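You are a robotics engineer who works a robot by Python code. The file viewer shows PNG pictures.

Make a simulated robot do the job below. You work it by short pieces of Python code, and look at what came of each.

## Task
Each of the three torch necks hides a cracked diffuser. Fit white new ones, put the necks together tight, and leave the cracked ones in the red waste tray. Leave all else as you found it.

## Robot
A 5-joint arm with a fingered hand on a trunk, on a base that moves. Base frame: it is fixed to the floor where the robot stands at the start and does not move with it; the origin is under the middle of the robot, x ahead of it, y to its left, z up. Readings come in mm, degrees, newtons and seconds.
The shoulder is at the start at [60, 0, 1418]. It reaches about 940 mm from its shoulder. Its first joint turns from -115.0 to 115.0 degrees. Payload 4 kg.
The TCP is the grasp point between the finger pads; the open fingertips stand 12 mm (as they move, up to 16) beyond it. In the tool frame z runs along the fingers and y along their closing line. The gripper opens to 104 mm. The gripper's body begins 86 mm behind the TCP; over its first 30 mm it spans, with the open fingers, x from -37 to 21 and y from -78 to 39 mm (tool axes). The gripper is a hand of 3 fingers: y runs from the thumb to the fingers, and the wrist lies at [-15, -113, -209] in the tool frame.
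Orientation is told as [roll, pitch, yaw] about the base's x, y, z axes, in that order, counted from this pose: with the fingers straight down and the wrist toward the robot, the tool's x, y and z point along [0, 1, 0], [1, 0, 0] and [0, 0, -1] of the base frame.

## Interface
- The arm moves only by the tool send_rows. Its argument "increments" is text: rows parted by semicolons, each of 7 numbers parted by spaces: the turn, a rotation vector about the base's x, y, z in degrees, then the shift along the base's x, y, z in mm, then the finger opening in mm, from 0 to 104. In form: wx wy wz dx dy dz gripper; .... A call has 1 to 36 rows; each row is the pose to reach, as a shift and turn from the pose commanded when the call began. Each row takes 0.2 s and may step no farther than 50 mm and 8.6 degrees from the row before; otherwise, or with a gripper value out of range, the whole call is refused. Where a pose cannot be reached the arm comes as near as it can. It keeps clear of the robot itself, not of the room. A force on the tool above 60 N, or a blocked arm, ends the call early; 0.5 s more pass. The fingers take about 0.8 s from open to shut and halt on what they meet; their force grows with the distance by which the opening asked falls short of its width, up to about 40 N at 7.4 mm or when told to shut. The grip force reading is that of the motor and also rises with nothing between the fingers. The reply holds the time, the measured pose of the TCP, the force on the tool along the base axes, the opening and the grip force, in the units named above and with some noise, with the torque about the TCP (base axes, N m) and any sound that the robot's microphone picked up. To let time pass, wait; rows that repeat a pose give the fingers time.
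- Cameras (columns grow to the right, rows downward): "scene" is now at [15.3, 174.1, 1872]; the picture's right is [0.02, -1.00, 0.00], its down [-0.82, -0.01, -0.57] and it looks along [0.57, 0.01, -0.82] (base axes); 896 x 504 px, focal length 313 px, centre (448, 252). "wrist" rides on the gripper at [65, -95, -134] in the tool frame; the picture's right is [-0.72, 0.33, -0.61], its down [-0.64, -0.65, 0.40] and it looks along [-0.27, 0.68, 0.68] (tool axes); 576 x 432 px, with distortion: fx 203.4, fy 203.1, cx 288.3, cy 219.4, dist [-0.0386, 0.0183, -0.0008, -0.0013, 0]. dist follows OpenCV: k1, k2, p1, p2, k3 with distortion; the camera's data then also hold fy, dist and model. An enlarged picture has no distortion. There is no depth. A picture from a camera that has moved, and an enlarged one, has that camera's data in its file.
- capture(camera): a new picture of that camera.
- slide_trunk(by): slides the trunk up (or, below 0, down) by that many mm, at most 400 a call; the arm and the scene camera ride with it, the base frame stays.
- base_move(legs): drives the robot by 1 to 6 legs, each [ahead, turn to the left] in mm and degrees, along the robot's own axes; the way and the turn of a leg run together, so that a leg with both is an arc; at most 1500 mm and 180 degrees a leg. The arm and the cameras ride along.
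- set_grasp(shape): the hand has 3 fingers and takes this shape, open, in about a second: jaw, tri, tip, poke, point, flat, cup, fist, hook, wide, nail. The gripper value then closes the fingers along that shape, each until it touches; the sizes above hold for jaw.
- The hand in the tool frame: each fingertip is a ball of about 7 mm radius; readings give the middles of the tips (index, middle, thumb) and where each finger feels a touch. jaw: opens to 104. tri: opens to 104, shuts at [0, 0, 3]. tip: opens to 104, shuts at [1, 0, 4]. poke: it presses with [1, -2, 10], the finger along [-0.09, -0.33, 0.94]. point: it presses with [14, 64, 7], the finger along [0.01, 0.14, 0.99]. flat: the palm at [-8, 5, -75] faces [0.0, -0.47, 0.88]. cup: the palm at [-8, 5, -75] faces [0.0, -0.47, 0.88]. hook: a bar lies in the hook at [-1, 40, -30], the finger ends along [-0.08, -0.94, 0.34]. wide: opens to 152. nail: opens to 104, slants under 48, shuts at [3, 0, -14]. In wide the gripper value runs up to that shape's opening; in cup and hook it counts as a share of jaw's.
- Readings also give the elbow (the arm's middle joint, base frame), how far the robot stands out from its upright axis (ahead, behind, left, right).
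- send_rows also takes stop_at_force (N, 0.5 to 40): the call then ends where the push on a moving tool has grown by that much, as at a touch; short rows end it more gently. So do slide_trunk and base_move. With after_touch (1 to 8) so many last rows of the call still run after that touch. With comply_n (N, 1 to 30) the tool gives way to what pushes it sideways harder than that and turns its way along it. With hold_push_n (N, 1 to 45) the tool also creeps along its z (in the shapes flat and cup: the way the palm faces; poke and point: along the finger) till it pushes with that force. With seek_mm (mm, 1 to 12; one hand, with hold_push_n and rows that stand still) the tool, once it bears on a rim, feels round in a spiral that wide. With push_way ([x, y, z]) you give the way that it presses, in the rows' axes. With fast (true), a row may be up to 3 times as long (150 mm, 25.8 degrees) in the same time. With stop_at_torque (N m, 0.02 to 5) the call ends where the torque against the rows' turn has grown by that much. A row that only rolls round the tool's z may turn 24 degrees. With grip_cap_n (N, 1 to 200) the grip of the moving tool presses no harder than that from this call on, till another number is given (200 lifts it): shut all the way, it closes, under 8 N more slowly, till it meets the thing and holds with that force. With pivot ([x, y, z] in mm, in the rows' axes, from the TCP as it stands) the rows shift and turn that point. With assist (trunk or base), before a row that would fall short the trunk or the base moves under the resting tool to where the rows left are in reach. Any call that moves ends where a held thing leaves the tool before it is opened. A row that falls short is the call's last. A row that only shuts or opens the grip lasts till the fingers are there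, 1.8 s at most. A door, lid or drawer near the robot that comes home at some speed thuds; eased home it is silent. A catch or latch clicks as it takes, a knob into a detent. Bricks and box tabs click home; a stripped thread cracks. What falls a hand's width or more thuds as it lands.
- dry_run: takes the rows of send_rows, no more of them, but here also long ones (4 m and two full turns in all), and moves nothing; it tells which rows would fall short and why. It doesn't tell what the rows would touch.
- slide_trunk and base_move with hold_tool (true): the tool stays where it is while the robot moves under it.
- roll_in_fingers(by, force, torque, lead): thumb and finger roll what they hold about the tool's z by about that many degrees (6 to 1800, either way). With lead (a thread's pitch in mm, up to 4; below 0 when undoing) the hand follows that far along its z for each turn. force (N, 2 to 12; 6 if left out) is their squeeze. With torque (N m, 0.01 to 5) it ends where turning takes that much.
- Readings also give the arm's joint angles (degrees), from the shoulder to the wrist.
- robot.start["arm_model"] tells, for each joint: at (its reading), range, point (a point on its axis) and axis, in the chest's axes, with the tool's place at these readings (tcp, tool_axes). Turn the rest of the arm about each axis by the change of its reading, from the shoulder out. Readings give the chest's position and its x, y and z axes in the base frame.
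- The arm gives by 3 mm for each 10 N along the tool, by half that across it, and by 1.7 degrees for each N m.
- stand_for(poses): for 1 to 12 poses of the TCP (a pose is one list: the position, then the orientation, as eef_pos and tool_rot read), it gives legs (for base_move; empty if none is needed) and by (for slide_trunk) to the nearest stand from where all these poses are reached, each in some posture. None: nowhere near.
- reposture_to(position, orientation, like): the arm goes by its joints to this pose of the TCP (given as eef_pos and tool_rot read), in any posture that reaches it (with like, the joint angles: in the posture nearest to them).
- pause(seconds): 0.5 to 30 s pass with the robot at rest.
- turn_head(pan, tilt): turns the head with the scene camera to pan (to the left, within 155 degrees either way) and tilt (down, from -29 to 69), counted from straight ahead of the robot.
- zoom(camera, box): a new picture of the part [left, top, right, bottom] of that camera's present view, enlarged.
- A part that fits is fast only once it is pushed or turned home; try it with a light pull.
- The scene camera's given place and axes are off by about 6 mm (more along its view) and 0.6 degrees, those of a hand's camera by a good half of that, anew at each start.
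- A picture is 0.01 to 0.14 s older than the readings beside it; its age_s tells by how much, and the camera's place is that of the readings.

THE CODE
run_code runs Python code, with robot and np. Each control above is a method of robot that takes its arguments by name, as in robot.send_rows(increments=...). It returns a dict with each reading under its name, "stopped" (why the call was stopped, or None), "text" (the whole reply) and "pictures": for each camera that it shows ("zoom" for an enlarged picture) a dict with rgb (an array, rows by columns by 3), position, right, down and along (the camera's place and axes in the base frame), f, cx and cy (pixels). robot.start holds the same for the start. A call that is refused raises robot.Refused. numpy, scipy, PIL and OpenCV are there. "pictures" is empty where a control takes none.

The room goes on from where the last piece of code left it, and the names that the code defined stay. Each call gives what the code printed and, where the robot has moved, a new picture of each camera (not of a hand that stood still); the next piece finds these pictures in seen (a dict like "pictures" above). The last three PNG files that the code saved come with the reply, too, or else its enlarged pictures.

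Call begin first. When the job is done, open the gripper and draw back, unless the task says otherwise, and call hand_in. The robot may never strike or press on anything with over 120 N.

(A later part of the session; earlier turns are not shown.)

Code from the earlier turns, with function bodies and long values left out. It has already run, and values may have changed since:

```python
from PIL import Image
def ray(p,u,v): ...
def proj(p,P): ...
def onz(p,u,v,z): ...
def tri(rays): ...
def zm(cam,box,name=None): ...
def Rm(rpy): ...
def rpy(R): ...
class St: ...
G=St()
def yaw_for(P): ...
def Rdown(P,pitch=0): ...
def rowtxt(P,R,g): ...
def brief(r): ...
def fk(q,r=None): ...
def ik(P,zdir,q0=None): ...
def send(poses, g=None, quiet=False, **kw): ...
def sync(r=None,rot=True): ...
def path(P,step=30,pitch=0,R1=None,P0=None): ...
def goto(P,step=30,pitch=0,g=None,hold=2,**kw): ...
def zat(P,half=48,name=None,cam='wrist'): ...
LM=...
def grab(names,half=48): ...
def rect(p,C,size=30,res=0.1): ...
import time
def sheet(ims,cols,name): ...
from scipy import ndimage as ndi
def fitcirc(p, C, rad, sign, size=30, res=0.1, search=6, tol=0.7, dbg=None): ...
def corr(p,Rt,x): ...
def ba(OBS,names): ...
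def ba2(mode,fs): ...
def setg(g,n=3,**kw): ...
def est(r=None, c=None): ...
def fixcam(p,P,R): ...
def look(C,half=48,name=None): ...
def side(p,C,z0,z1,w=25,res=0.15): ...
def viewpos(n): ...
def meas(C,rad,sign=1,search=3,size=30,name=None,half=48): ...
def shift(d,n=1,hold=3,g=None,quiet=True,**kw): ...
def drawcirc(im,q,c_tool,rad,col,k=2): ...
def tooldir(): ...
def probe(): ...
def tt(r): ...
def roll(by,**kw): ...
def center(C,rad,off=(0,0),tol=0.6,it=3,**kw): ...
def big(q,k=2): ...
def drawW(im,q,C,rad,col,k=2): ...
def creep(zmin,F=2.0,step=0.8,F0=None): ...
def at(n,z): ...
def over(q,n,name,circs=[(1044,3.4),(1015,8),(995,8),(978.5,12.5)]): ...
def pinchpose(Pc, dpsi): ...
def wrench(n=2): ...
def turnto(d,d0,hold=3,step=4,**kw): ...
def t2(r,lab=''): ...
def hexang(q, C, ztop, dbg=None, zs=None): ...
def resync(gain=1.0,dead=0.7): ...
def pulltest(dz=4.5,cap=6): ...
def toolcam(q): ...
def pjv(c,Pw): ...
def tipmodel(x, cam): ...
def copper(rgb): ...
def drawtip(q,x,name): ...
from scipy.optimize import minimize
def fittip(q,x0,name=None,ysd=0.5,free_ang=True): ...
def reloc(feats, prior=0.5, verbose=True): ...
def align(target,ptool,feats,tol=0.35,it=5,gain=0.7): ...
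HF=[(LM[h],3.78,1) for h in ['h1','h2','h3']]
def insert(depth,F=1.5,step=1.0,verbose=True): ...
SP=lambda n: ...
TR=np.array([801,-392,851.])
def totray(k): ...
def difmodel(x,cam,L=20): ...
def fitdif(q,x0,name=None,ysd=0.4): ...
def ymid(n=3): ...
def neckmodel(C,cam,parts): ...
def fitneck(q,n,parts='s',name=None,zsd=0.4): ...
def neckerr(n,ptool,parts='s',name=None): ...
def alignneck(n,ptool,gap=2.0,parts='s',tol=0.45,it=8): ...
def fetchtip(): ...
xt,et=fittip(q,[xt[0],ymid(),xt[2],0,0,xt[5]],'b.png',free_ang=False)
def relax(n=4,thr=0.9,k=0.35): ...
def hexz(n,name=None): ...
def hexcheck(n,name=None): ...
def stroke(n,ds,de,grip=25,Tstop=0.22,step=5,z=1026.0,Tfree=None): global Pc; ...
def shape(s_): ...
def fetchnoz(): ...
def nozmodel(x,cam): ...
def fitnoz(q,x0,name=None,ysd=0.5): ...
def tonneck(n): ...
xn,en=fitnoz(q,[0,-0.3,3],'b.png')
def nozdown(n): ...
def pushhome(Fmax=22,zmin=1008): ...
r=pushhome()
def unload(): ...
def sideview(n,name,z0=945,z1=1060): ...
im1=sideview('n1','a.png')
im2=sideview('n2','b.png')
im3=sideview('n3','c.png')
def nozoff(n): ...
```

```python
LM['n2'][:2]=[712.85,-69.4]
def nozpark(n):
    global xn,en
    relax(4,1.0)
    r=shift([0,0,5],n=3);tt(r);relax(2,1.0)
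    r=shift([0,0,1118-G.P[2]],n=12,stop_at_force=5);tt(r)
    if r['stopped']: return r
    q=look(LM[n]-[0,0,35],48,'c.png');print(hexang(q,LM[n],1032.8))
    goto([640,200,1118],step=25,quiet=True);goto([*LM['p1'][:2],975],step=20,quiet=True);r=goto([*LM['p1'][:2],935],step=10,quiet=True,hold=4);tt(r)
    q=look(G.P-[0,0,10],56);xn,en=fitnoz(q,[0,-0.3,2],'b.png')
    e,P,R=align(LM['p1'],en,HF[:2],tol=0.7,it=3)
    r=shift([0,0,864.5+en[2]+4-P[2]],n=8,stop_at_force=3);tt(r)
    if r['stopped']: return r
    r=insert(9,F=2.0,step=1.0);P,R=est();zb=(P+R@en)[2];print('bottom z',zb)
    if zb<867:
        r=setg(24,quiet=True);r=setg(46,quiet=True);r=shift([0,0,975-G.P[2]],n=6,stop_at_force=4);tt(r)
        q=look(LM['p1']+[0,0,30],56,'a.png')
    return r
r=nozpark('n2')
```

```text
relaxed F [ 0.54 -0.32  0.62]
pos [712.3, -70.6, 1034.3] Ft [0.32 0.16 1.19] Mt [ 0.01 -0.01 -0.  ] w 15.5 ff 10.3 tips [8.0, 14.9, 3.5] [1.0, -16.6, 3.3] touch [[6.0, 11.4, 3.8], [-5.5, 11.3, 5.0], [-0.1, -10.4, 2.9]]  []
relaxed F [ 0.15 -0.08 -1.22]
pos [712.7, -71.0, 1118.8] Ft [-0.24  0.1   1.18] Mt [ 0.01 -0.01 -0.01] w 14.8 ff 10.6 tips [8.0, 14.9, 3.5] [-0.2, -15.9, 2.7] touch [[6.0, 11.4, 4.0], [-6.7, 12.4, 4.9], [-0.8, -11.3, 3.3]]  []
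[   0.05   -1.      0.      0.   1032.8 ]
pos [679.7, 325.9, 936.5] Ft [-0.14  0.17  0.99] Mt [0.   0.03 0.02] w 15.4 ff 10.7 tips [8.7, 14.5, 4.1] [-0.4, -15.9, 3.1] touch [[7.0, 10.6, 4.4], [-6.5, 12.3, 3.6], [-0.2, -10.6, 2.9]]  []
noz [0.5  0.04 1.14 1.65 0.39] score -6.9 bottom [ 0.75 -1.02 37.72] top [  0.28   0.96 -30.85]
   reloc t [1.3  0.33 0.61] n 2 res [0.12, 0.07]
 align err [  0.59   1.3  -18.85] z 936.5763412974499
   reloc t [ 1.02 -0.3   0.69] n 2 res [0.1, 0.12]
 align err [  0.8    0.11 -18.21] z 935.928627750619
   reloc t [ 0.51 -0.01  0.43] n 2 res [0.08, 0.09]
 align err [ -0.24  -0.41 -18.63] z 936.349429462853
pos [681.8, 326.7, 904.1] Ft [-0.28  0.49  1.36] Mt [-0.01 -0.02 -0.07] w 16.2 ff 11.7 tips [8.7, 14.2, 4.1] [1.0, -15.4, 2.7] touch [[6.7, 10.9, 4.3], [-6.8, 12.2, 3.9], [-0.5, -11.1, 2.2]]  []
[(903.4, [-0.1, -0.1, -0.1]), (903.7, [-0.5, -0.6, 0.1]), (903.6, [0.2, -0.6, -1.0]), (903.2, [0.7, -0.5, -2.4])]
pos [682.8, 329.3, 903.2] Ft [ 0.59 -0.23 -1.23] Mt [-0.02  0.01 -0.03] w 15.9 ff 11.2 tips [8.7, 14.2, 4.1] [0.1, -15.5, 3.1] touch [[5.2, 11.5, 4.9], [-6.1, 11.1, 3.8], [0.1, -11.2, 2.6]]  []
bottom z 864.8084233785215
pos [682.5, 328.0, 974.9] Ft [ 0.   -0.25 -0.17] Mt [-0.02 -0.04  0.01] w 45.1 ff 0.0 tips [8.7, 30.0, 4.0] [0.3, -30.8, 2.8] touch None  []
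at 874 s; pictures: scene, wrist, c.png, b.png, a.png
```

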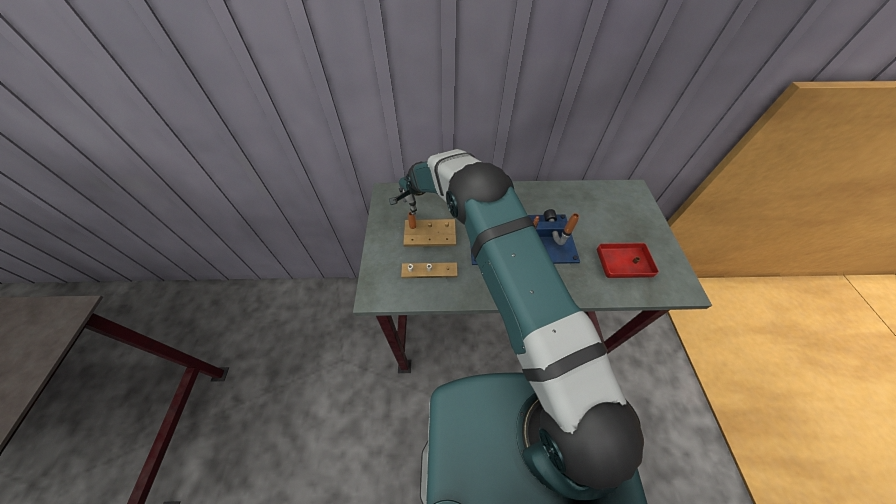

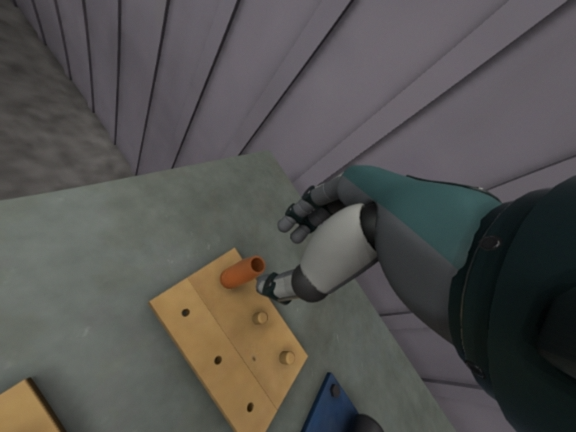

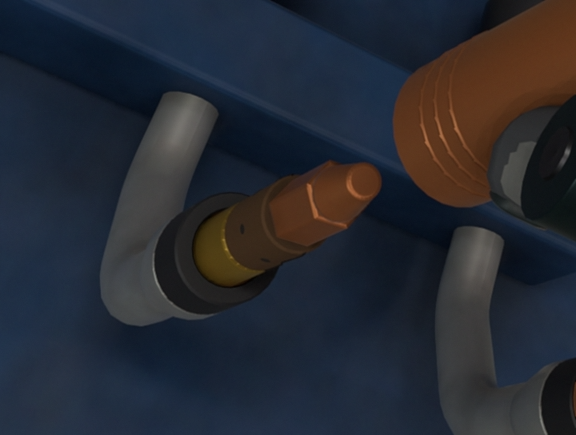

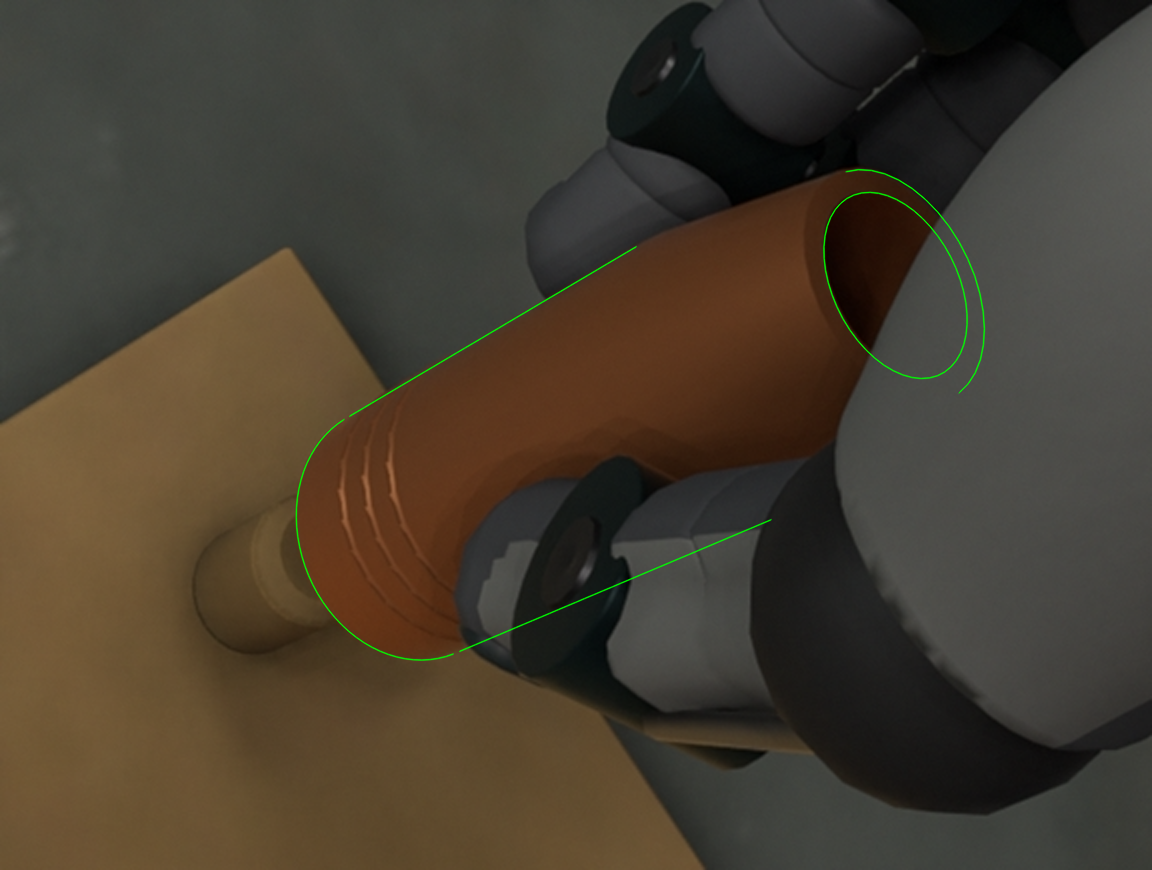

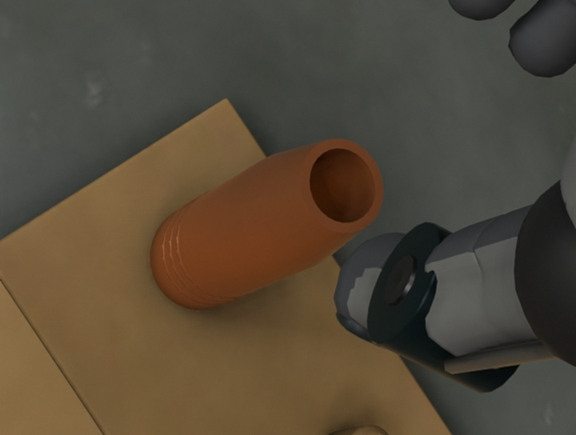

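```python
def tohex(n):
    goto([640,200,1095],quiet=True);shape('tip');goto(at(n,1095),quiet=True,g=28);goto(at(n,1050),step=10,quiet=True,hold=4)
    e,q=neckerr(n,[0.2,-0.7,0],'');r=shift([e[0]*.7,e[1]*.7,1029.5-q['P'][2]],n=4,stop_at_force=3);tt(r)
    e,q=neckerr(n,[0.2,-0.7,0],'');return hexcheck(n,'b.png')
h0=tohex('n2');print('yaw',yaw_for(LM['n2']))
print(stroke('n2',-37,30,grip=26,Tstop=0.35,step=5))
hexcheck('n2','a.png')
```

```text
neck off [-0.18  0.3  -0.02] sc -4.1 err [ -0.09   1.91 -34.07] P [ 713.49  -71.09 1049.05]
pos [715.0, -70.6, 1029.5] Ft [ 0.07 -0.12  0.1 ] Mt [0.01 0.02 0.02] w 28.5 ff 0.0 tips [0.9, 21.3, 4.7] [0.6, -22.3, 3.6] touch None  []
  neck off [ 0.5   0.03 -0.04] sc -3.7 err [ -0.68   0.62 -14.9 ] P [ 714.75  -70.06 1029.86]
hex [   0.05    0.      0.8     0.4  1032.8 ]
yaw 10.308556858467172
resync err [ 1.57 -1.25  0.33] rot [ 0.04 -0.11 -0.16]
corr [ 0.44 -0.22  0.49] -0.5
grip pos [711.6, -70.3, 1027.3] rot [31.4, -0.1, -26.5] F [-0.84, 0.94, -0.05] M [-0.01, -0.03, 0.0] w 8.5 ff 26.9 tips [1.4, 10.3, 3.5] [0.5, -10.0, 3.3] t [[0.5, 6.1, 2.8], None, [0.2, -5.5, 2.9]]  
  d -32 Mz -0.070 F [-1.97  0.84 -0.03] w 8.0 tips [1.4, 10.3, 3.5] [1.9, -10.0, 3.3] 
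  d -27 Mz -0.083 F [-1.85 -0.88  0.01] w 7.9 tips [1.4, 10.3, 3.5] [1.9, -10.0, 3.3] 
  d -22 Mz -0.167 F [-2.9  -0.17 -0.15] w 8.1 tips [1.4, 10.3, 3.5] [1.9, -11.5, 3.4] 
  d -17 Mz -0.153 F [-0.83 -0.25 -0.21] w 7.8 tips [1.4, 10.3, 3.5] [0.8, -10.2, 2.9] 
SLIP -12 [-0.94, 4.97, -0.18] [[1.8, 7.5, 2.9], [-8.3, -3.0, -59.6], [-11.4, -7.3, 0.5]]
0.16666666666666666
hex [   0.04    9.      0.6     1.2  1032.8 ]
at 906 s; pictures: scene, wrist, b.png, a.png
```

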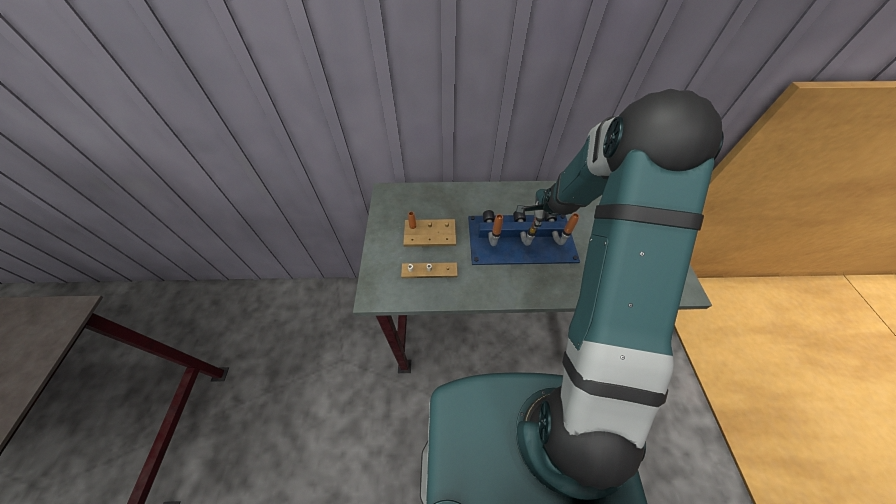

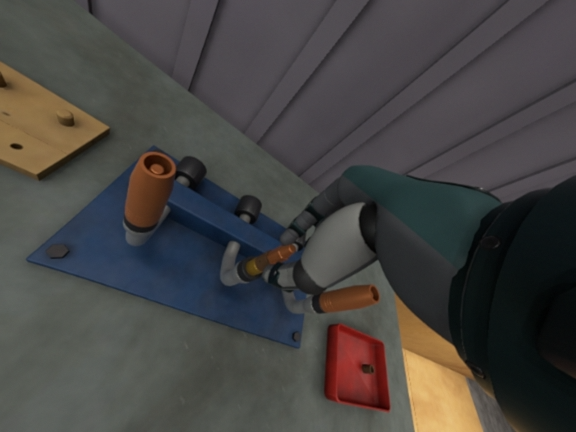

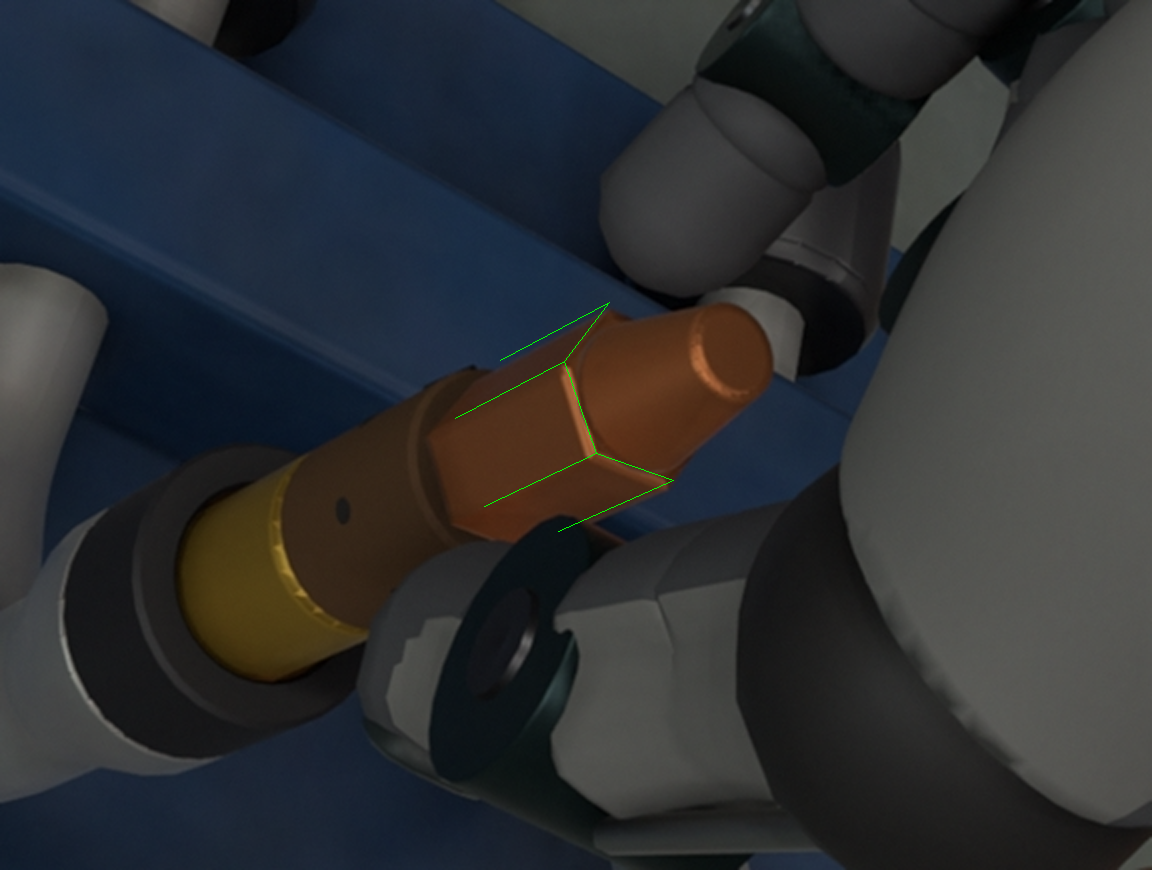

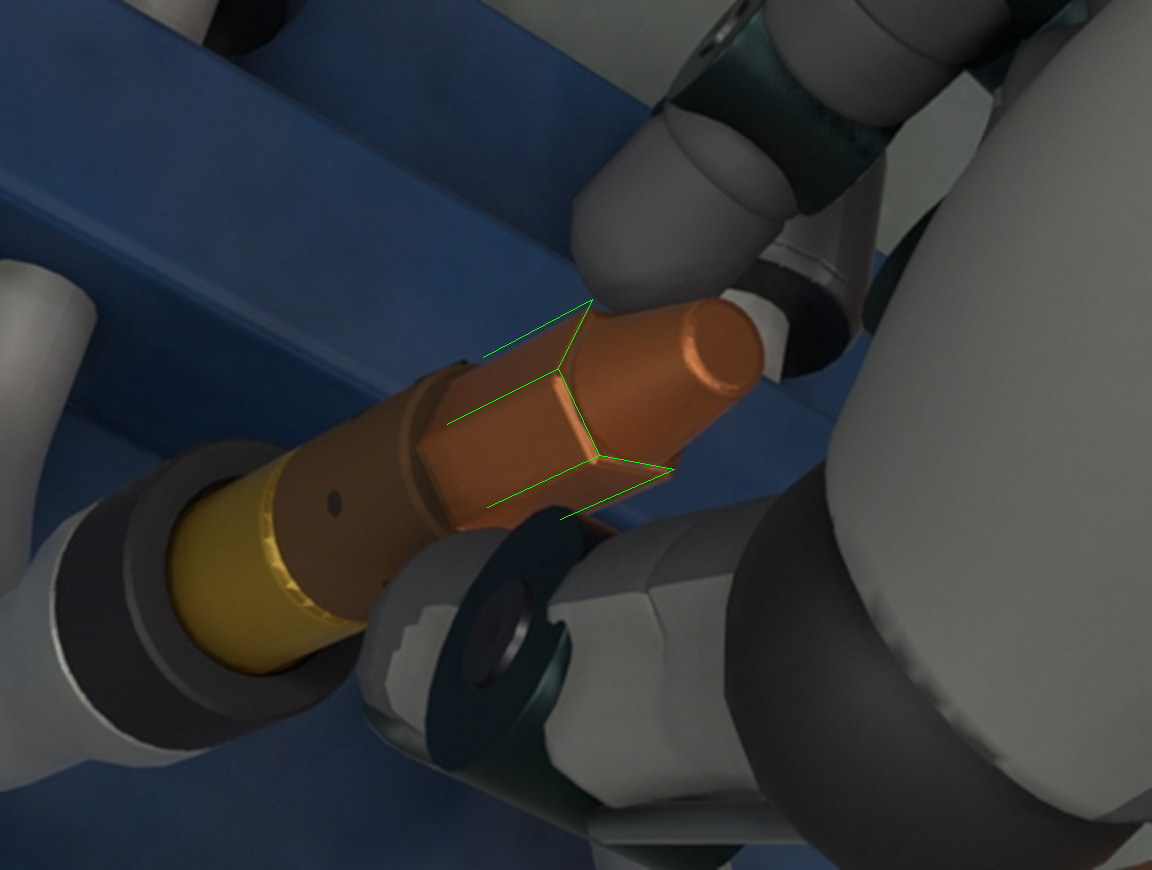

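```python
print(stroke('n2',-33,33,grip=22,Tstop=0.35,step=6))
hexcheck('n2','a.png')
```

```text
resync err [-0.24 -0.05  0.38] rot [-0.19 -0.15  0.17]
corr [ 0.65 -0.3  -0.51] -0.7
corr [ 0.77 -0.24 -0.51] -0.7
corr [0.35 1.37 0.32] -1.0
grip pos [712.7, -70.6, 1028.0] rot [26.9, -0.1, -22.6] F [0.3, -0.2, 0.31] M [0.02, -0.01, -0.05] w 4.5 ff 22.7 tips [1.0, 9.2, 3.5] [0.0, -12.8, 2.1] t [[0.6, 5.2, 4.2], None, [-0.3, -7.0, 2.6]]  
  d -27 Mz -0.017 F [ 0.26 -0.28  0.13] w 4.7 tips [0.8, 9.5, 4.1] [0.0, -12.8, 2.1] 
  d -21 Mz -0.033 F [ 2.63 -0.65  0.78] w 4.7 tips [0.8, 9.5, 4.1] [1.1, -10.9, 3.0] 
  d -15 Mz -0.030 F [ 1.1  -0.85  0.51] w 4.6 tips [0.8, 9.5, 4.1] [0.0, -11.7, 2.8] 
  d -9 Mz -0.030 F [1.98 0.86 0.48] w 4.6 tips [0.8, 9.5, 4.1] [0.1, -12.1, 2.9] 
  d -3 Mz -0.033 F [1.27 0.38 2.72] w 4.6 tips [0.8, 9.5, 4.1] [0.1, -12.1, 2.9] 
  d 3 Mz -0.010 F [2.19 1.51 0.68] w 4.6 tips [0.8, 9.5, 4.1] [-0.2, -10.9, 3.2] 
  d 9 Mz -0.013 F [ 2.25  1.36 -1.25] w 4.2 tips [0.8, 9.5, 4.1] [-0.2, -10.9, 3.2] 
  d 15 Mz -0.027 F [-1.13  2.3   0.24] w 4.3 tips [0.8, 9.5, 4.1] [-0.5, -12.5, 3.4] 
  d 21 Mz -0.007 F [-0.12  2.83 -0.54] w 4.3 tips [0.8, 9.5, 4.1] [0.7, -12.0, 3.4] 
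  d 27 Mz -0.007 F [-0.73  3.2  -0.92] w 4.7 tips [0.8, 9.5, 4.1] [-0.4, -10.6, 2.9] 
  d 33 Mz -0.023 F [-2.06  3.79 -0.21] w 4.7 tips [0.8, 9.5, 4.1] [-0.4, -10.6, 2.9] 
0.03333333333333333
hex [   0.05   10.      0.2     0.6  1032.8 ]
at 945 s; pictures: scene, wrist, a.png
```

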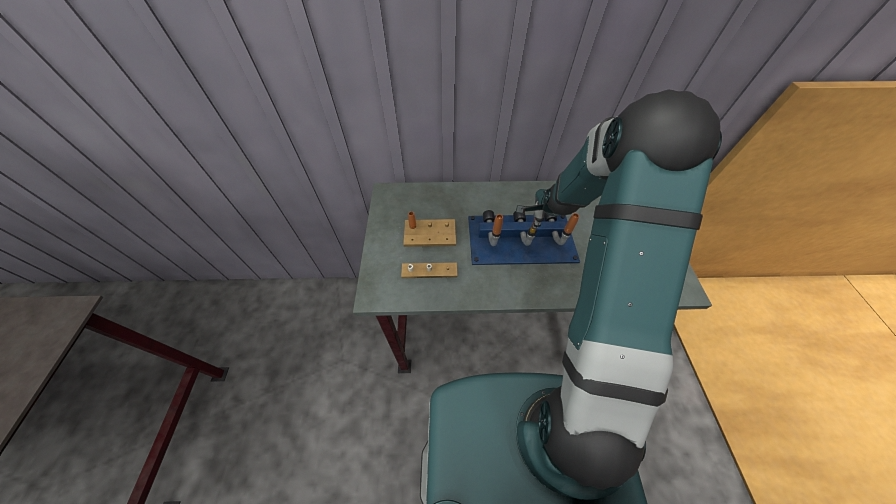

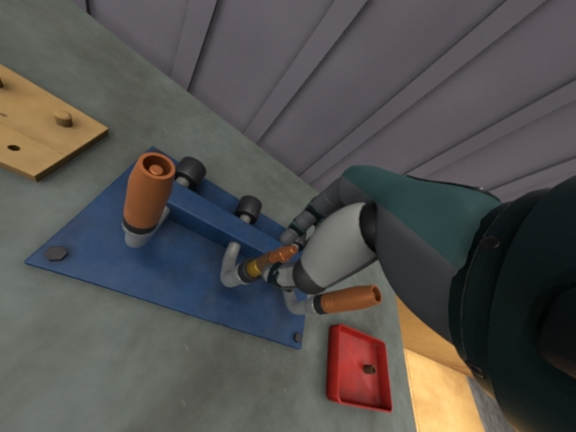

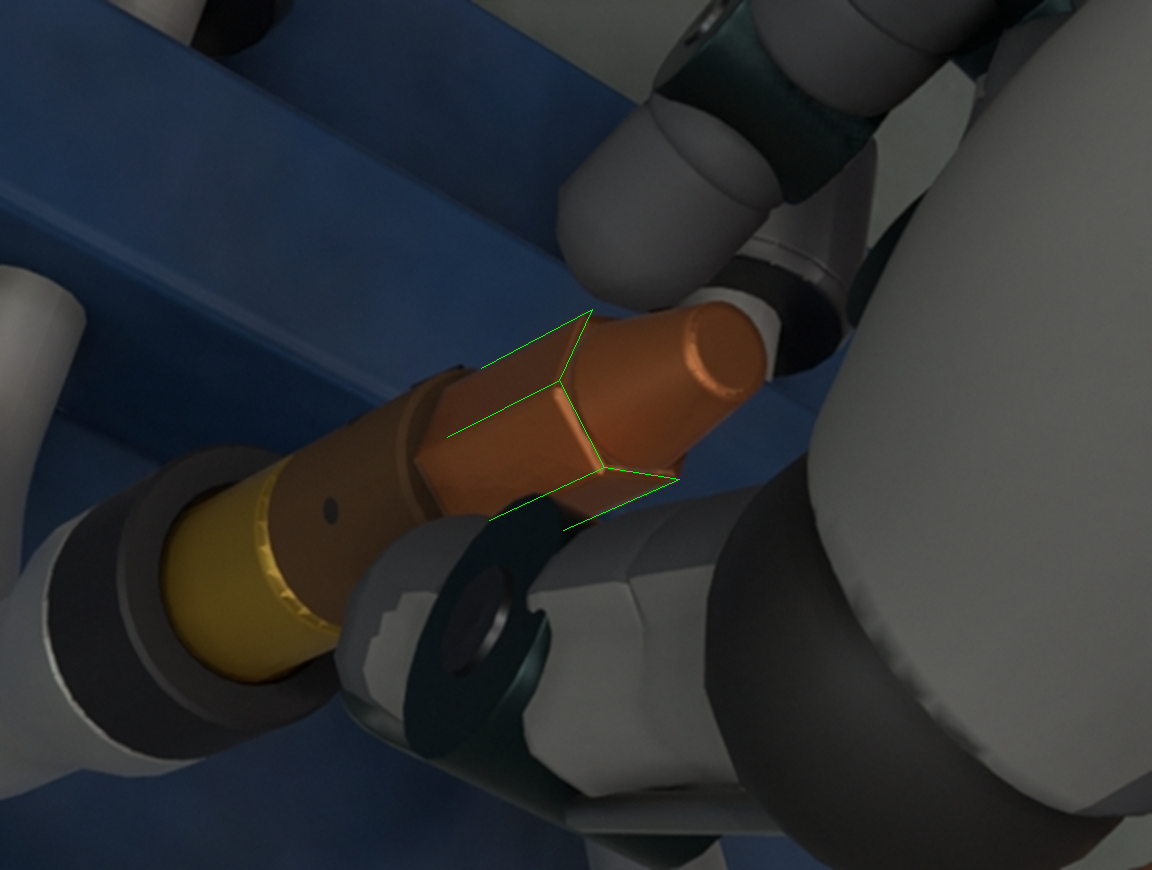

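```python
def unscrew(n,first=3):
    e,q=neckerr(n,[0.2,-0.5,0],'');shift([e[0]*.7,e[1]*.7,1030.5-q['P'][2]],n=2);setg(18,quiet=True)
    tot=0
    for i in range(first):
        r=roll(-300,force=6);tot-=r['fingers rolled']
        if r['stopped']: return False
    e,q=neckerr(n,[0.2,-0.5,0],'');shift([e[0]*.7,e[1]*.7,1032.5-q['P'][2]],n=2)
    for i in range(5):
        F=pulltest()
        if F>-1.5: print('free',tot);return True
        shift([0,0,-4.5],n=2);setg(16,quiet=True)
        r=roll(-150,force=6);tot-=r['fingers rolled']
    return False
ok=unscrew('n2')
q=look(at('n2',1025),48,'a.png')
```

```text
neck off [-0.16  0.66 -0.05] sc -3.6 err [ -0.94  -0.55 -13.34] P [ 714.15  -68.3  1028.3 ]
t 965.9 pos [713.3, -68.2, 1031.9] rot [0.0, -0.2, 10.3] F [0.3, -0.1, -0.3] M [0.01, -0.04, -0.01] w 24.8 ff 0.1  
   > fingers rolled: -299.0
   > strokes: 9
t 988.7 pos [713.3, -68.0, 1031.7] rot [0.0, -0.2, 10.3] F [0.0, -0.9, 0.3] M [0.0, 0.0, 0.03] w 14.8 ff 0.0  
   > mean force: [-0.49, -0.14, 0.21]
   > fingers rolled: -299.0
   > strokes: 10
t 1011.3 pos [713.2, -68.0, 1031.6] rot [0.0, -0.2, 10.3] F [0.0, 0.8, 0.1] M [0.04, 0.03, 0.01] w 13.7 ff 0.1  
   > mean force: [-0.97, -0.57, -0.21]
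   > fingers rolled: -301.0
   > strokes: 10
  neck off [-0.06  0.36 -0.06] sc -4.0 err [  0.33  -0.64 -16.8 ] P [ 712.99  -68.51 1031.75]
pull dF -6.0 dz 2.9  4.6
t 1031.3 pos [712.7, -68.5, 1031.9] rot [-0.1, -0.2, 10.3] F [0.0, 0.5, 0.3] M [0.01, 0.02, -0.01] w 15.7 ff 0.0  
   > mean force: [-1.21, -0.57, 0.23]
   > fingers rolled: -148.0
   > strokes: 5
pull dF -0.1 dz 4.6  11.1
free 1047.0
at 1035 s; pictures: scene, wrist, a.png
```

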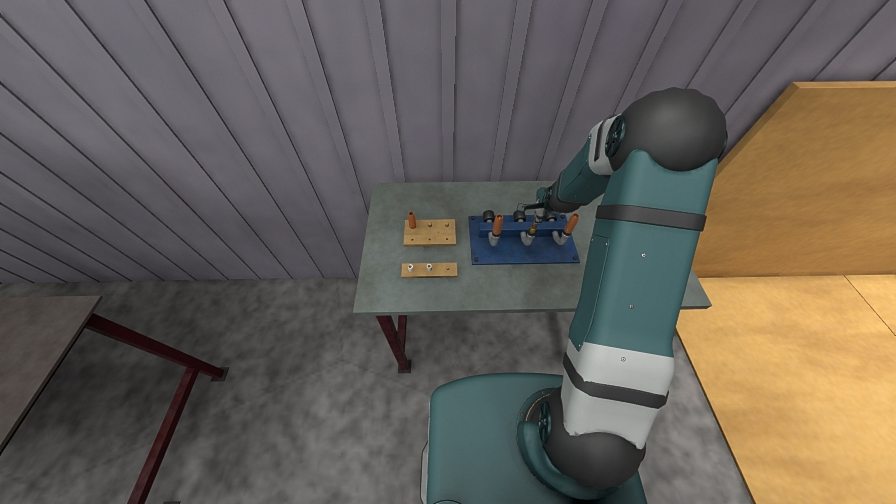

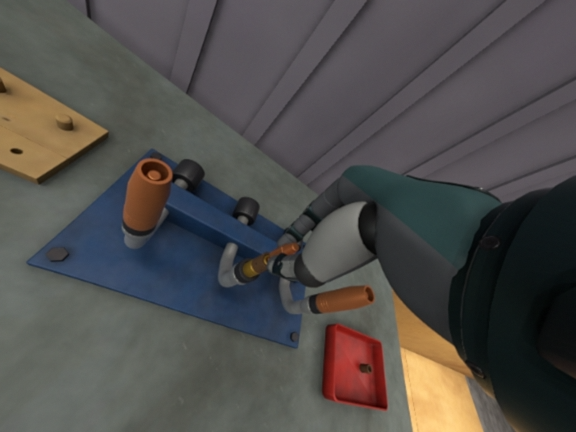

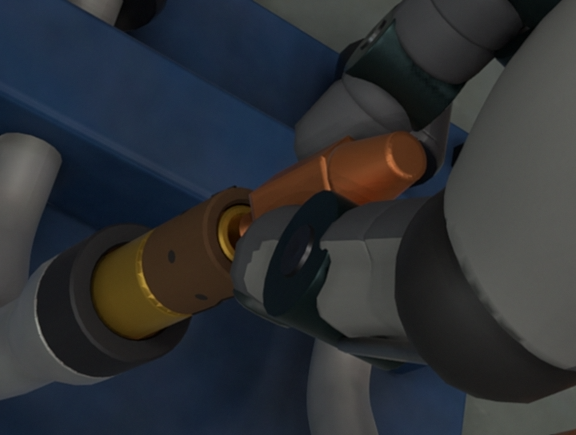

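```python
def tipup(n):
    global xt,et
    r=shift([0,0,30],n=10,stop_at_force=3);tt(r)
    q=look(G.P+[0,0,-12],48);xt,et=fittip(q,[0,ymid(),-4.5,0,0,0],'a.png')
tipup('n2')
```

```text
pos [713.3, -69.8, 1066.3] Ft [0.46 0.21 0.26] Mt [ 0.04  0.01 -0.  ] w 11.1 ff 6.3 tips [0.6, 11.5, 3.2] [0.2, -10.2, 2.0] touch [[0.4, 5.8, 3.2], None, [0.4, -5.8, 3.0]]  []
touch mid [0.53 0.13 2.98] tips mid [0.4  0.65 2.6 ]
tip [ 0.58  0.33 -5.99  0.5   0.56 59.54] score -10.5 stud end [ 0.82  0.11 19.51]
at 1039 s; pictures: scene, wrist, a.png
```

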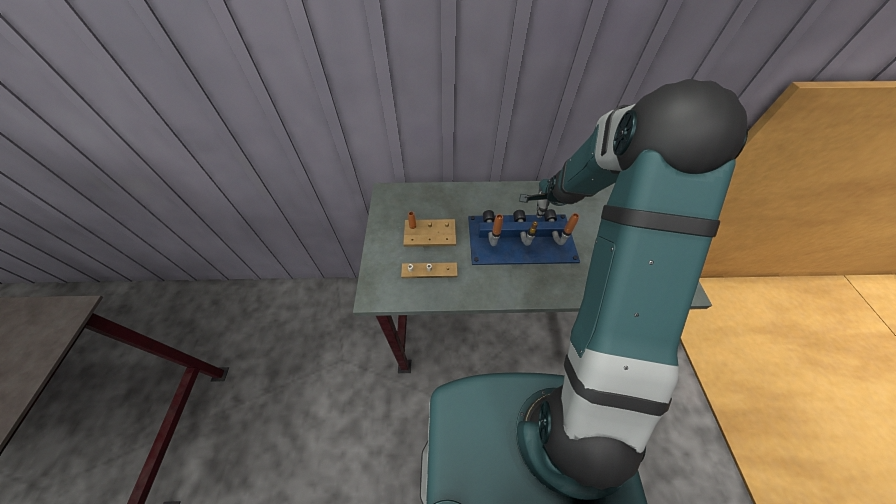

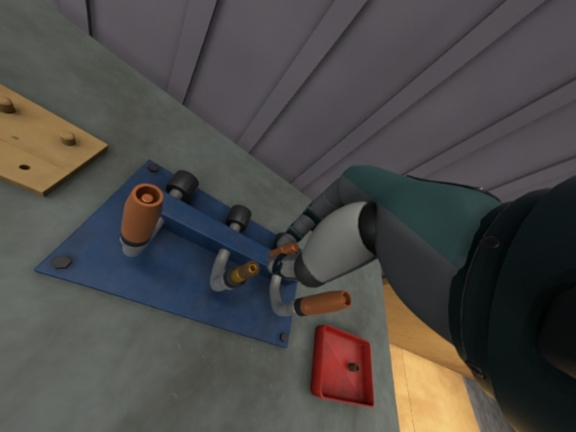

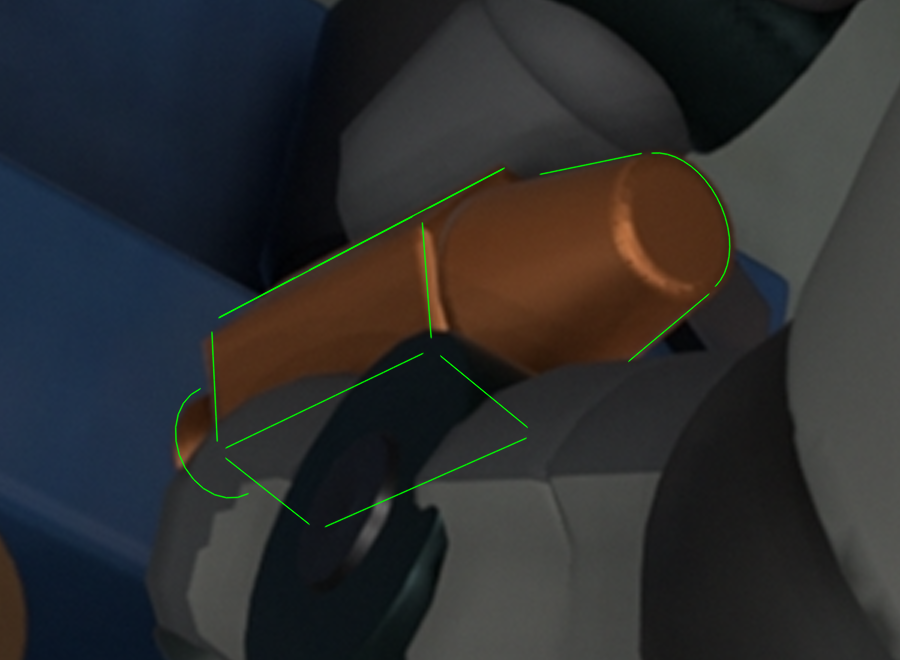

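```python
_tipmodel0=tipmodel
def tipmodel(x,cam):
    S,stud,e=_tipmodel0(x,cam);return S+[stud[2:-2]],stud,e
def fittip(q,x0,name=None,ysd=0.5,free_ang=True):
    c=toolcam(q);cu,lg=copper(q['rgb'])
    near=ndi.binary_dilation(cu>0.2,iterations=4)
    def prep(sg):
        out=[]
        for im_,k in [(cu,1/0.03),(lg,1/0.06)]:
            gy,gx=np.gradient(ndi.gaussian_filter(im_,sg));out.append((gx*k*max(1,sg)*near,gy*k*max(1,sg)*near))
        return out
    def score(x,GG):
        S,_,_=tipmodel(x,c['position']);UV=[];N=[]
        for s_ in S:
            uv=pjv(c,s_);d=np.empty_like(uv);d[1:-1]=uv[2:]-uv[:-2];d[0]=uv[1]-uv[0];d[-1]=uv[-1]-uv[-2];UV.append(uv);N.append(d)
        uv=np.vstack(UV);d=np.vstack(N);n=np.c_[-d[:,1],d[:,0]];n/=np.linalg.norm(n,axis=1)[:,None]
        # count each picture spot once
        key=np.round(uv/2.0);D=np.abs(uv[:,None]-uv[None]).sum(-1);w=1/np.exp(-(D/2.0)**2).sum(1)
        e=0
        for gx,gy in GG: e=e+np.abs(ndi.map_coordinates(gx,uv.T[::-1],order=1)*n[:,0]+ndi.map_coordinates(gy,uv.T[::-1],order=1)*n[:,1])
        return -(w*np.tanh(e/2)).sum()/10+0.1*(((x[1]-x0[1])/ysd)**2+((x[2]-x0[2])/2)**2+(x[3]/5)**2+(x[4]/6)**2)
    GG=prep(2.2);G1=prep(1.0);cands=[]
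    for th in (range(0,60,7) if free_ang else [x0[5]-4,x0[5],x0[5]+4]):
        for tx in [-3,0,3]:
            best=min(((score(np.array([x0[0]+dx,x0[1],x0[2]+dz,tx,0,th]),GG),dx,dz) for dx in np.arange(-1.5,1.6,0.5) for dz in np.arange(-3,3.1,0.75)))
            cands.append((best[0],np.array([x0[0]+best[1],x0[1],x0[2]+best[2],tx,0,th])))
    cands.sort(key=lambda t:t[0]);outs=[]
    for _,x in cands[:5]:
        for g_ in [GG,G1]:
            o=minimize(score,x,args=(g_,),method='Nelder-Mead',options=dict(initial_simplex=np.vstack([x,x+np.diag([.4,.4,.4,1.5,1.5,4])]),xatol=0.03,fatol=0.005,maxfev=350));x=o.x
        outs.append((o.fun,x))
    f,x=min(outs,key=lambda t:t[0]);e=tipmodel(x,c['position'])[2]
    if name: drawtip(q,x,name)
    print('tip',x,'score %.1f'%f,'stud end',e,'others',[np.round(tipmodel(o[1],c['position'])[2][:2],1).tolist() for o in outs]);return x,e
t0=time.time();q=look(G.P+[0,0,-12],48);xt,et=fittip(q,[0.3,0.2,-5.5,0,0,0],'a.png');print(time.time()-t0)
```

```text
tip [ 0.54  0.1  -6.05  1.92  0.7  53.97] score -10.0 stud end [ 0.86 -0.75 19.43] others [[0.9, -0.8], [0.9, -0.7], [0.8, -0.7], [0.8, -0.7], [0.2, -1.4]]
24.716742515563965
at 1039 s; pictures: a.png
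```

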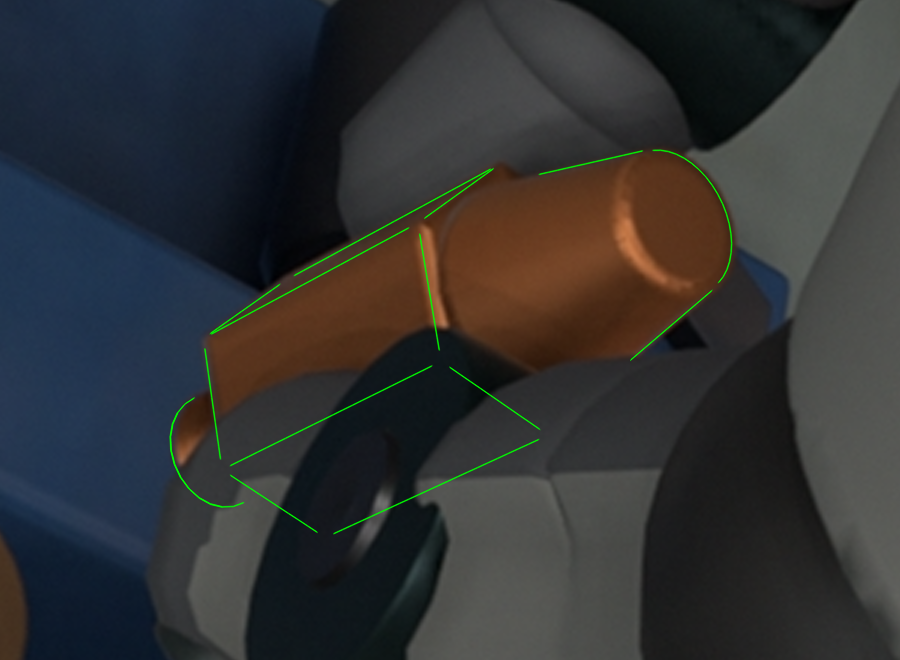

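```python
def tippark():
    global xt,et
    tg=LM['h3']-Rdown(LM['h3'])@et
    goto([G.P[0],G.P[1],1090],quiet=True);goto([tg[0],tg[1],1090],step=25,quiet=True);goto([tg[0],tg[1],920],step=25,quiet=True);r=goto([tg[0],tg[1],tg[2]+12],step=6,quiet=True,hold=4);tt(r)
    q=look(G.P+[0,0,-12],48);xt,et=fittip(q,[xt[0],ymid(),xt[2],0,0,xt[5]],'b.png',free_ang=False)
    P,R=reloc(HF[:2]);e=LM['h3']-(P+R@et);shift([e[0]*.7,e[1]*.7,e[2]+3],n=3)
    e,P,R=align(LM['h3'],et,HF[:2],tol=0.45,it=7)
    r=insert(15);P,R=reloc(HF[:2]);s_=P+R@et;print('stud end',s_)
    if s_[2]<859.5:
        r=shift([0,0,0.8]);r=setg(12,quiet=True);r=setg(26,quiet=True);tt(r)
        r=shift([0,0,45],n=5);q=look(LM['h3']+[0,0,15],48,'a.png');return True
    q=look(G.P+[0,0,-12],48,'a.png');return False
print(tippark())
```

```text
pos [671.6, 195.3, 895.7] Ft [-0.02  0.13  0.5 ] Mt [-0.01 -0.01  0.01] w 11.0 ff 5.9 tips [1.3, 11.4, 3.8] [0.0, -10.7, 2.4] touch [[-0.4, 7.2, 3.1], None, [1.2, -3.8, 2.9]]  []
touch mid [0.6  0.97 2.6 ] tips mid [0.65 0.35 3.1 ]
tip [ 0.61  0.49 -6.11  1.29  0.69 54.45] score -8.9 stud end [ 0.91 -0.08 19.38] others [[0.9, 0.0], [0.9, -0.1], [0.9, -0.1], [0.8, 0.1], [-0.3, 2.0]]
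   reloc t [ 0.09 -0.12  0.16] n 2 res [0.06, 0.06]
   reloc t [0.3  0.26 0.9 ] n 2 res [0.17, 0.13]
 align err [-1.53 -1.3  -2.35] z 886.3160999757869
   reloc t [0.53 0.22 0.92] n 2 res [0.17, 0.12]
 align err [-0.13  0.18 -2.36] z 886.3286364977179
[(884.8, [-0.5, -0.0, -0.0]), (884.9, [-0.0, 0.1, -0.3]), (882.3, [0.1, -0.2, -0.4]), (882.4, [0.2, -0.5, -0.3]), (880.0, [-0.2, 0.1, -0.3]), (879.2, [-0.1, -0.2, -0.6]), (878.7, [-0.2, 0.1, -0.7]), (878.0, [-0.3, -0.1, -0.5]), (877.9, [-0.2, 0.2, -0.5]), (876.2, [0.5, 0.0, -0.8]), (875.8, [-0.1, -0.7, -2.5])]
pos [670.7, 192.5, 875.8] Ft [-0.02 -0.6  -1.9 ] Mt [-0.02 -0.02 -0.  ] w 11.1 ff 6.0 tips [0.9, 10.9, 3.7] [0.0, -10.7, 2.4] touch [[0.2, 7.0, 3.1], None, [1.5, -6.5, 3.1]]  []
   reloc t [0.43 0.4  1.  ] n 2 res [0.16, 0.1]
stud end [670.37 194.32 857.  ]
pos [671.8, 193.4, 875.5] Ft [ 0.14  0.22 -1.35] Mt [-0.08  0.04  0.02] w 23.8 ff 0.1 tips [0.0, 19.7, 3.1] [0.3, -20.7, 3.8] touch [[3.3, 22.3, 13.6], None, None]  []
True
at 1066 s; pictures: scene, wrist, b.png, a.png
```

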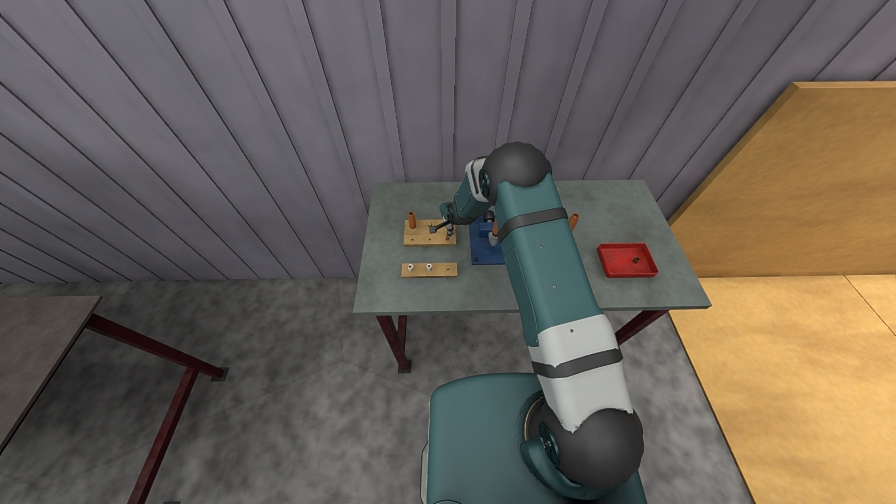

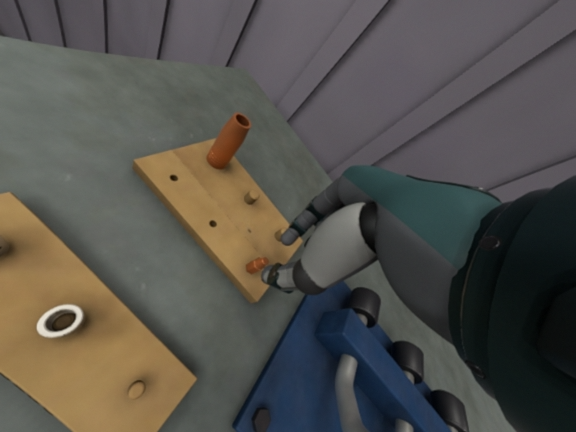

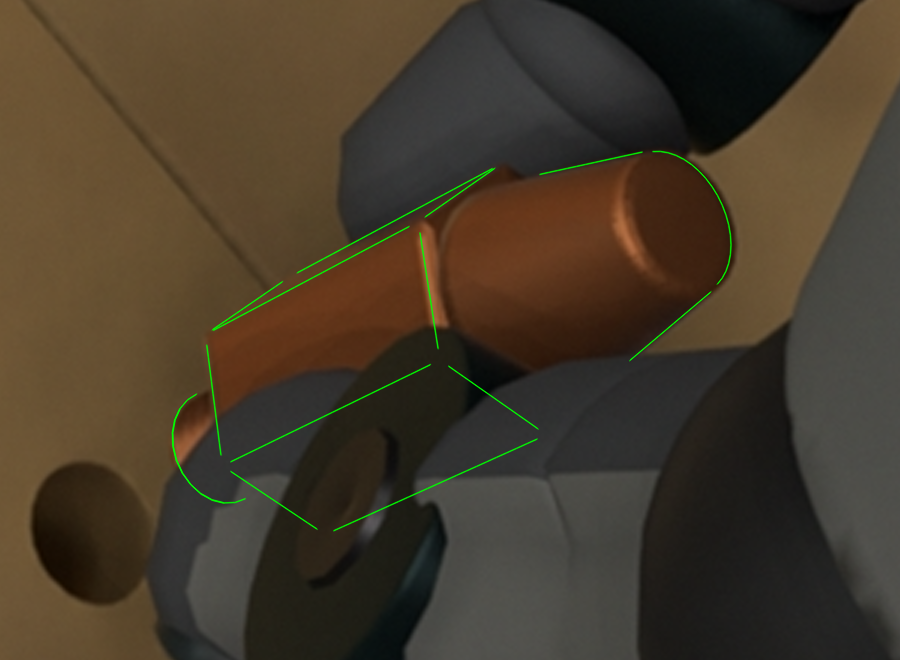

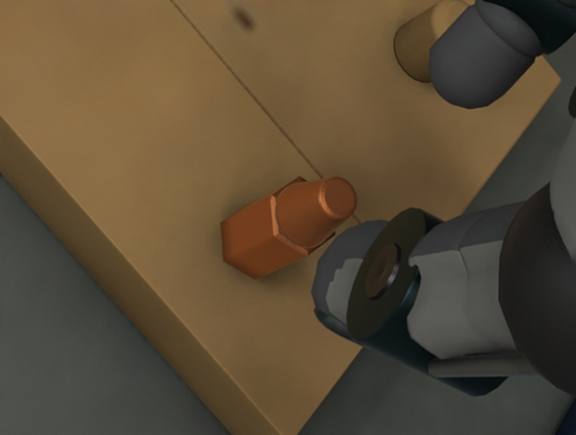

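```python
def oldoff(n):
    goto([G.P[0],G.P[1],1080],quiet=True,g=30);goto(at(n,1080),quiet=True);r=goto(at(n,1035),step=8,quiet=True,hold=4)
    e,q=neckerr(n,[0.1,-0.4,0],'');r=shift([e[0]*.7,e[1]*.7,1010.5-q['P'][2]],n=5,stop_at_force=3);tt(r)
    for i in range(3):
        e,q=neckerr(n,[0.1,-0.4,0],'')
        if np.linalg.norm(e[:2])<0.8: break
        shift([e[0]*.7,e[1]*.7,0])
    r=setg(21,quiet=True);r=setg(0,n=4,grip_cap_n=5.5,quiet=True);tt(r)
    for dz in [3,4]:
        r=shift([0,0,dz],n=3);tt(r)
    relax(2,1.2)
    if G.r['mean force'][2]>-2:
        r=shift([0,0,40],n=10,stop_at_force=3);tt(r)
    q=look(at(n,1025),48,'b.png');return r.get('touch') and r['touch'][0] and r['touch'][2] and not r['stopped']
def dump(k):
    r=shift([0,0,1090-G.P[2]],n=3)
    r=goto([800,-385,1090],step=25,quiet=True);r=goto([800,-385,960],step=20,quiet=True);tt(r)
    r=totray(k)
    if r['eef_pos'][2]<872:
        r=shift([0,0,0.6]);r=setg(20,quiet=True);r=setg(28,quiet=True)
        r=shift([0,0,70],n=5);tt(r);q=look(TR+[0,0,10],80,'a.png')
if oldoff('n2'): dump(0)
```

```text
neck off [ 0.2   0.28 -0.03] sc -4.1 err [ -0.34  -0.17 -20.23] P [ 713.8   -68.97 1035.2 ]
pos [714.4, -69.7, 1008.8] Ft [ 0.02 -0.21  0.03] Mt [-0.    0.01 -0.01] w 28.9 ff 0.1 tips [-0.1, 21.9, 4.3] [-0.6, -23.4, 2.8] touch None  []
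  neck off [-0.57 -0.24 -0.01] sc -2.7 err [-1.36  0.64  5.57] P [ 714.05  -70.3  1009.43]
  neck off [-0.67 -0.26 -0.02] sc -2.4 err [-0.03 -0.02  5.57] P [ 712.62  -69.66 1009.41]
pos [712.1, -69.7, 1009.8] Ft [0.02 0.04 0.02] Mt [ 0.02  0.01 -0.02] w 8.2 ff 5.4 tips [0.6, 12.1, 4.5] [0.0, -13.7, 3.2] touch [[1.8, 7.8, 3.7], None, [-1.0, -7.9, 2.9]]  []
pos [713.2, -68.7, 1013.0] Ft [0.01 0.   0.37] Mt [-0.02 -0.    0.  ] w 8.2 ff 5.9 tips [0.7, 12.0, 5.1] [0.0, -13.7, 3.2] touch [[1.0, 6.7, 4.7], None, [-1.1, -7.3, 3.1]]  []
pos [713.1, -69.6, 1017.4] Ft [0.08 0.44 0.34] Mt [-0.02 -0.02 -0.01] w 8.2 ff 5.6 tips [-0.1, 12.7, 5.0] [0.7, -13.0, 2.7] touch [[0.9, 6.9, 3.6], None, [-1.5, -7.9, 2.0]]  []
relaxed F [ 0.21  0.17 -0.42]
pos [712.6, -68.6, 1055.9] Ft [ 0.02 -0.39 -0.07] Mt [-0.02  0.01  0.06] w 8.1 ff 5.3 tips [-0.1, 12.7, 5.0] [0.5, -13.6, 3.3] touch [[0.9, 6.7, 3.6], None, [-0.9, -7.6, 3.3]]  []
pos [801.5, -384.1, 959.5] Ft [-0.24 -0.08  0.53] Mt [-0.02 -0.   -0.01] w 7.0 ff 5.7 tips [-0.1, 12.7, 5.0] [-0.5, -13.1, 2.5] touch [[1.1, 6.1, 5.1], None, [-0.2, -8.5, 2.7]]  []
pos [800.0, -391.1, 876.0] Ft [-0.03  0.31  0.36] Mt [-0.03  0.    0.02] w 7.0 ff 5.8 tips [-0.1, 12.7, 5.0] [-0.5, -13.1, 2.5] touch [[0.3, 7.6, 3.6], None, [-0.3, -8.6, 3.7]]  []
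[(875.0, [0.2, -0.0, 0.2]), (872.7, [-0.3, 0.1, 0.3]), (872.1, [-0.4, 0.3, -0.1]), (869.6, [-0.7, 0.1, 0.1]), (869.5, [-0.3, -0.0, -0.2]), (867.9, [-0.0, -0.5, -3.0])]
pos [802.1, -392.9, 867.9] Ft [ 0.13 -0.46 -3.02] Mt [-0.02  0.03  0.  ] w 7.6 ff 5.7 tips [-0.1, 12.7, 5.0] [-0.5, -13.1, 2.5] touch [[0.8, 7.3, 4.5], None, [0.5, -8.6, 3.7]]  []
pos [804.1, -392.9, 937.7] Ft [-0.07  0.15  0.02] Mt [0.01 0.03 0.02] w 26.3 ff 0.1 tips [0.1, 20.9, 4.3] [-0.4, -22.2, 2.0] touch None  []
at 1107 s; pictures: scene, wrist, b.png, a.png
```

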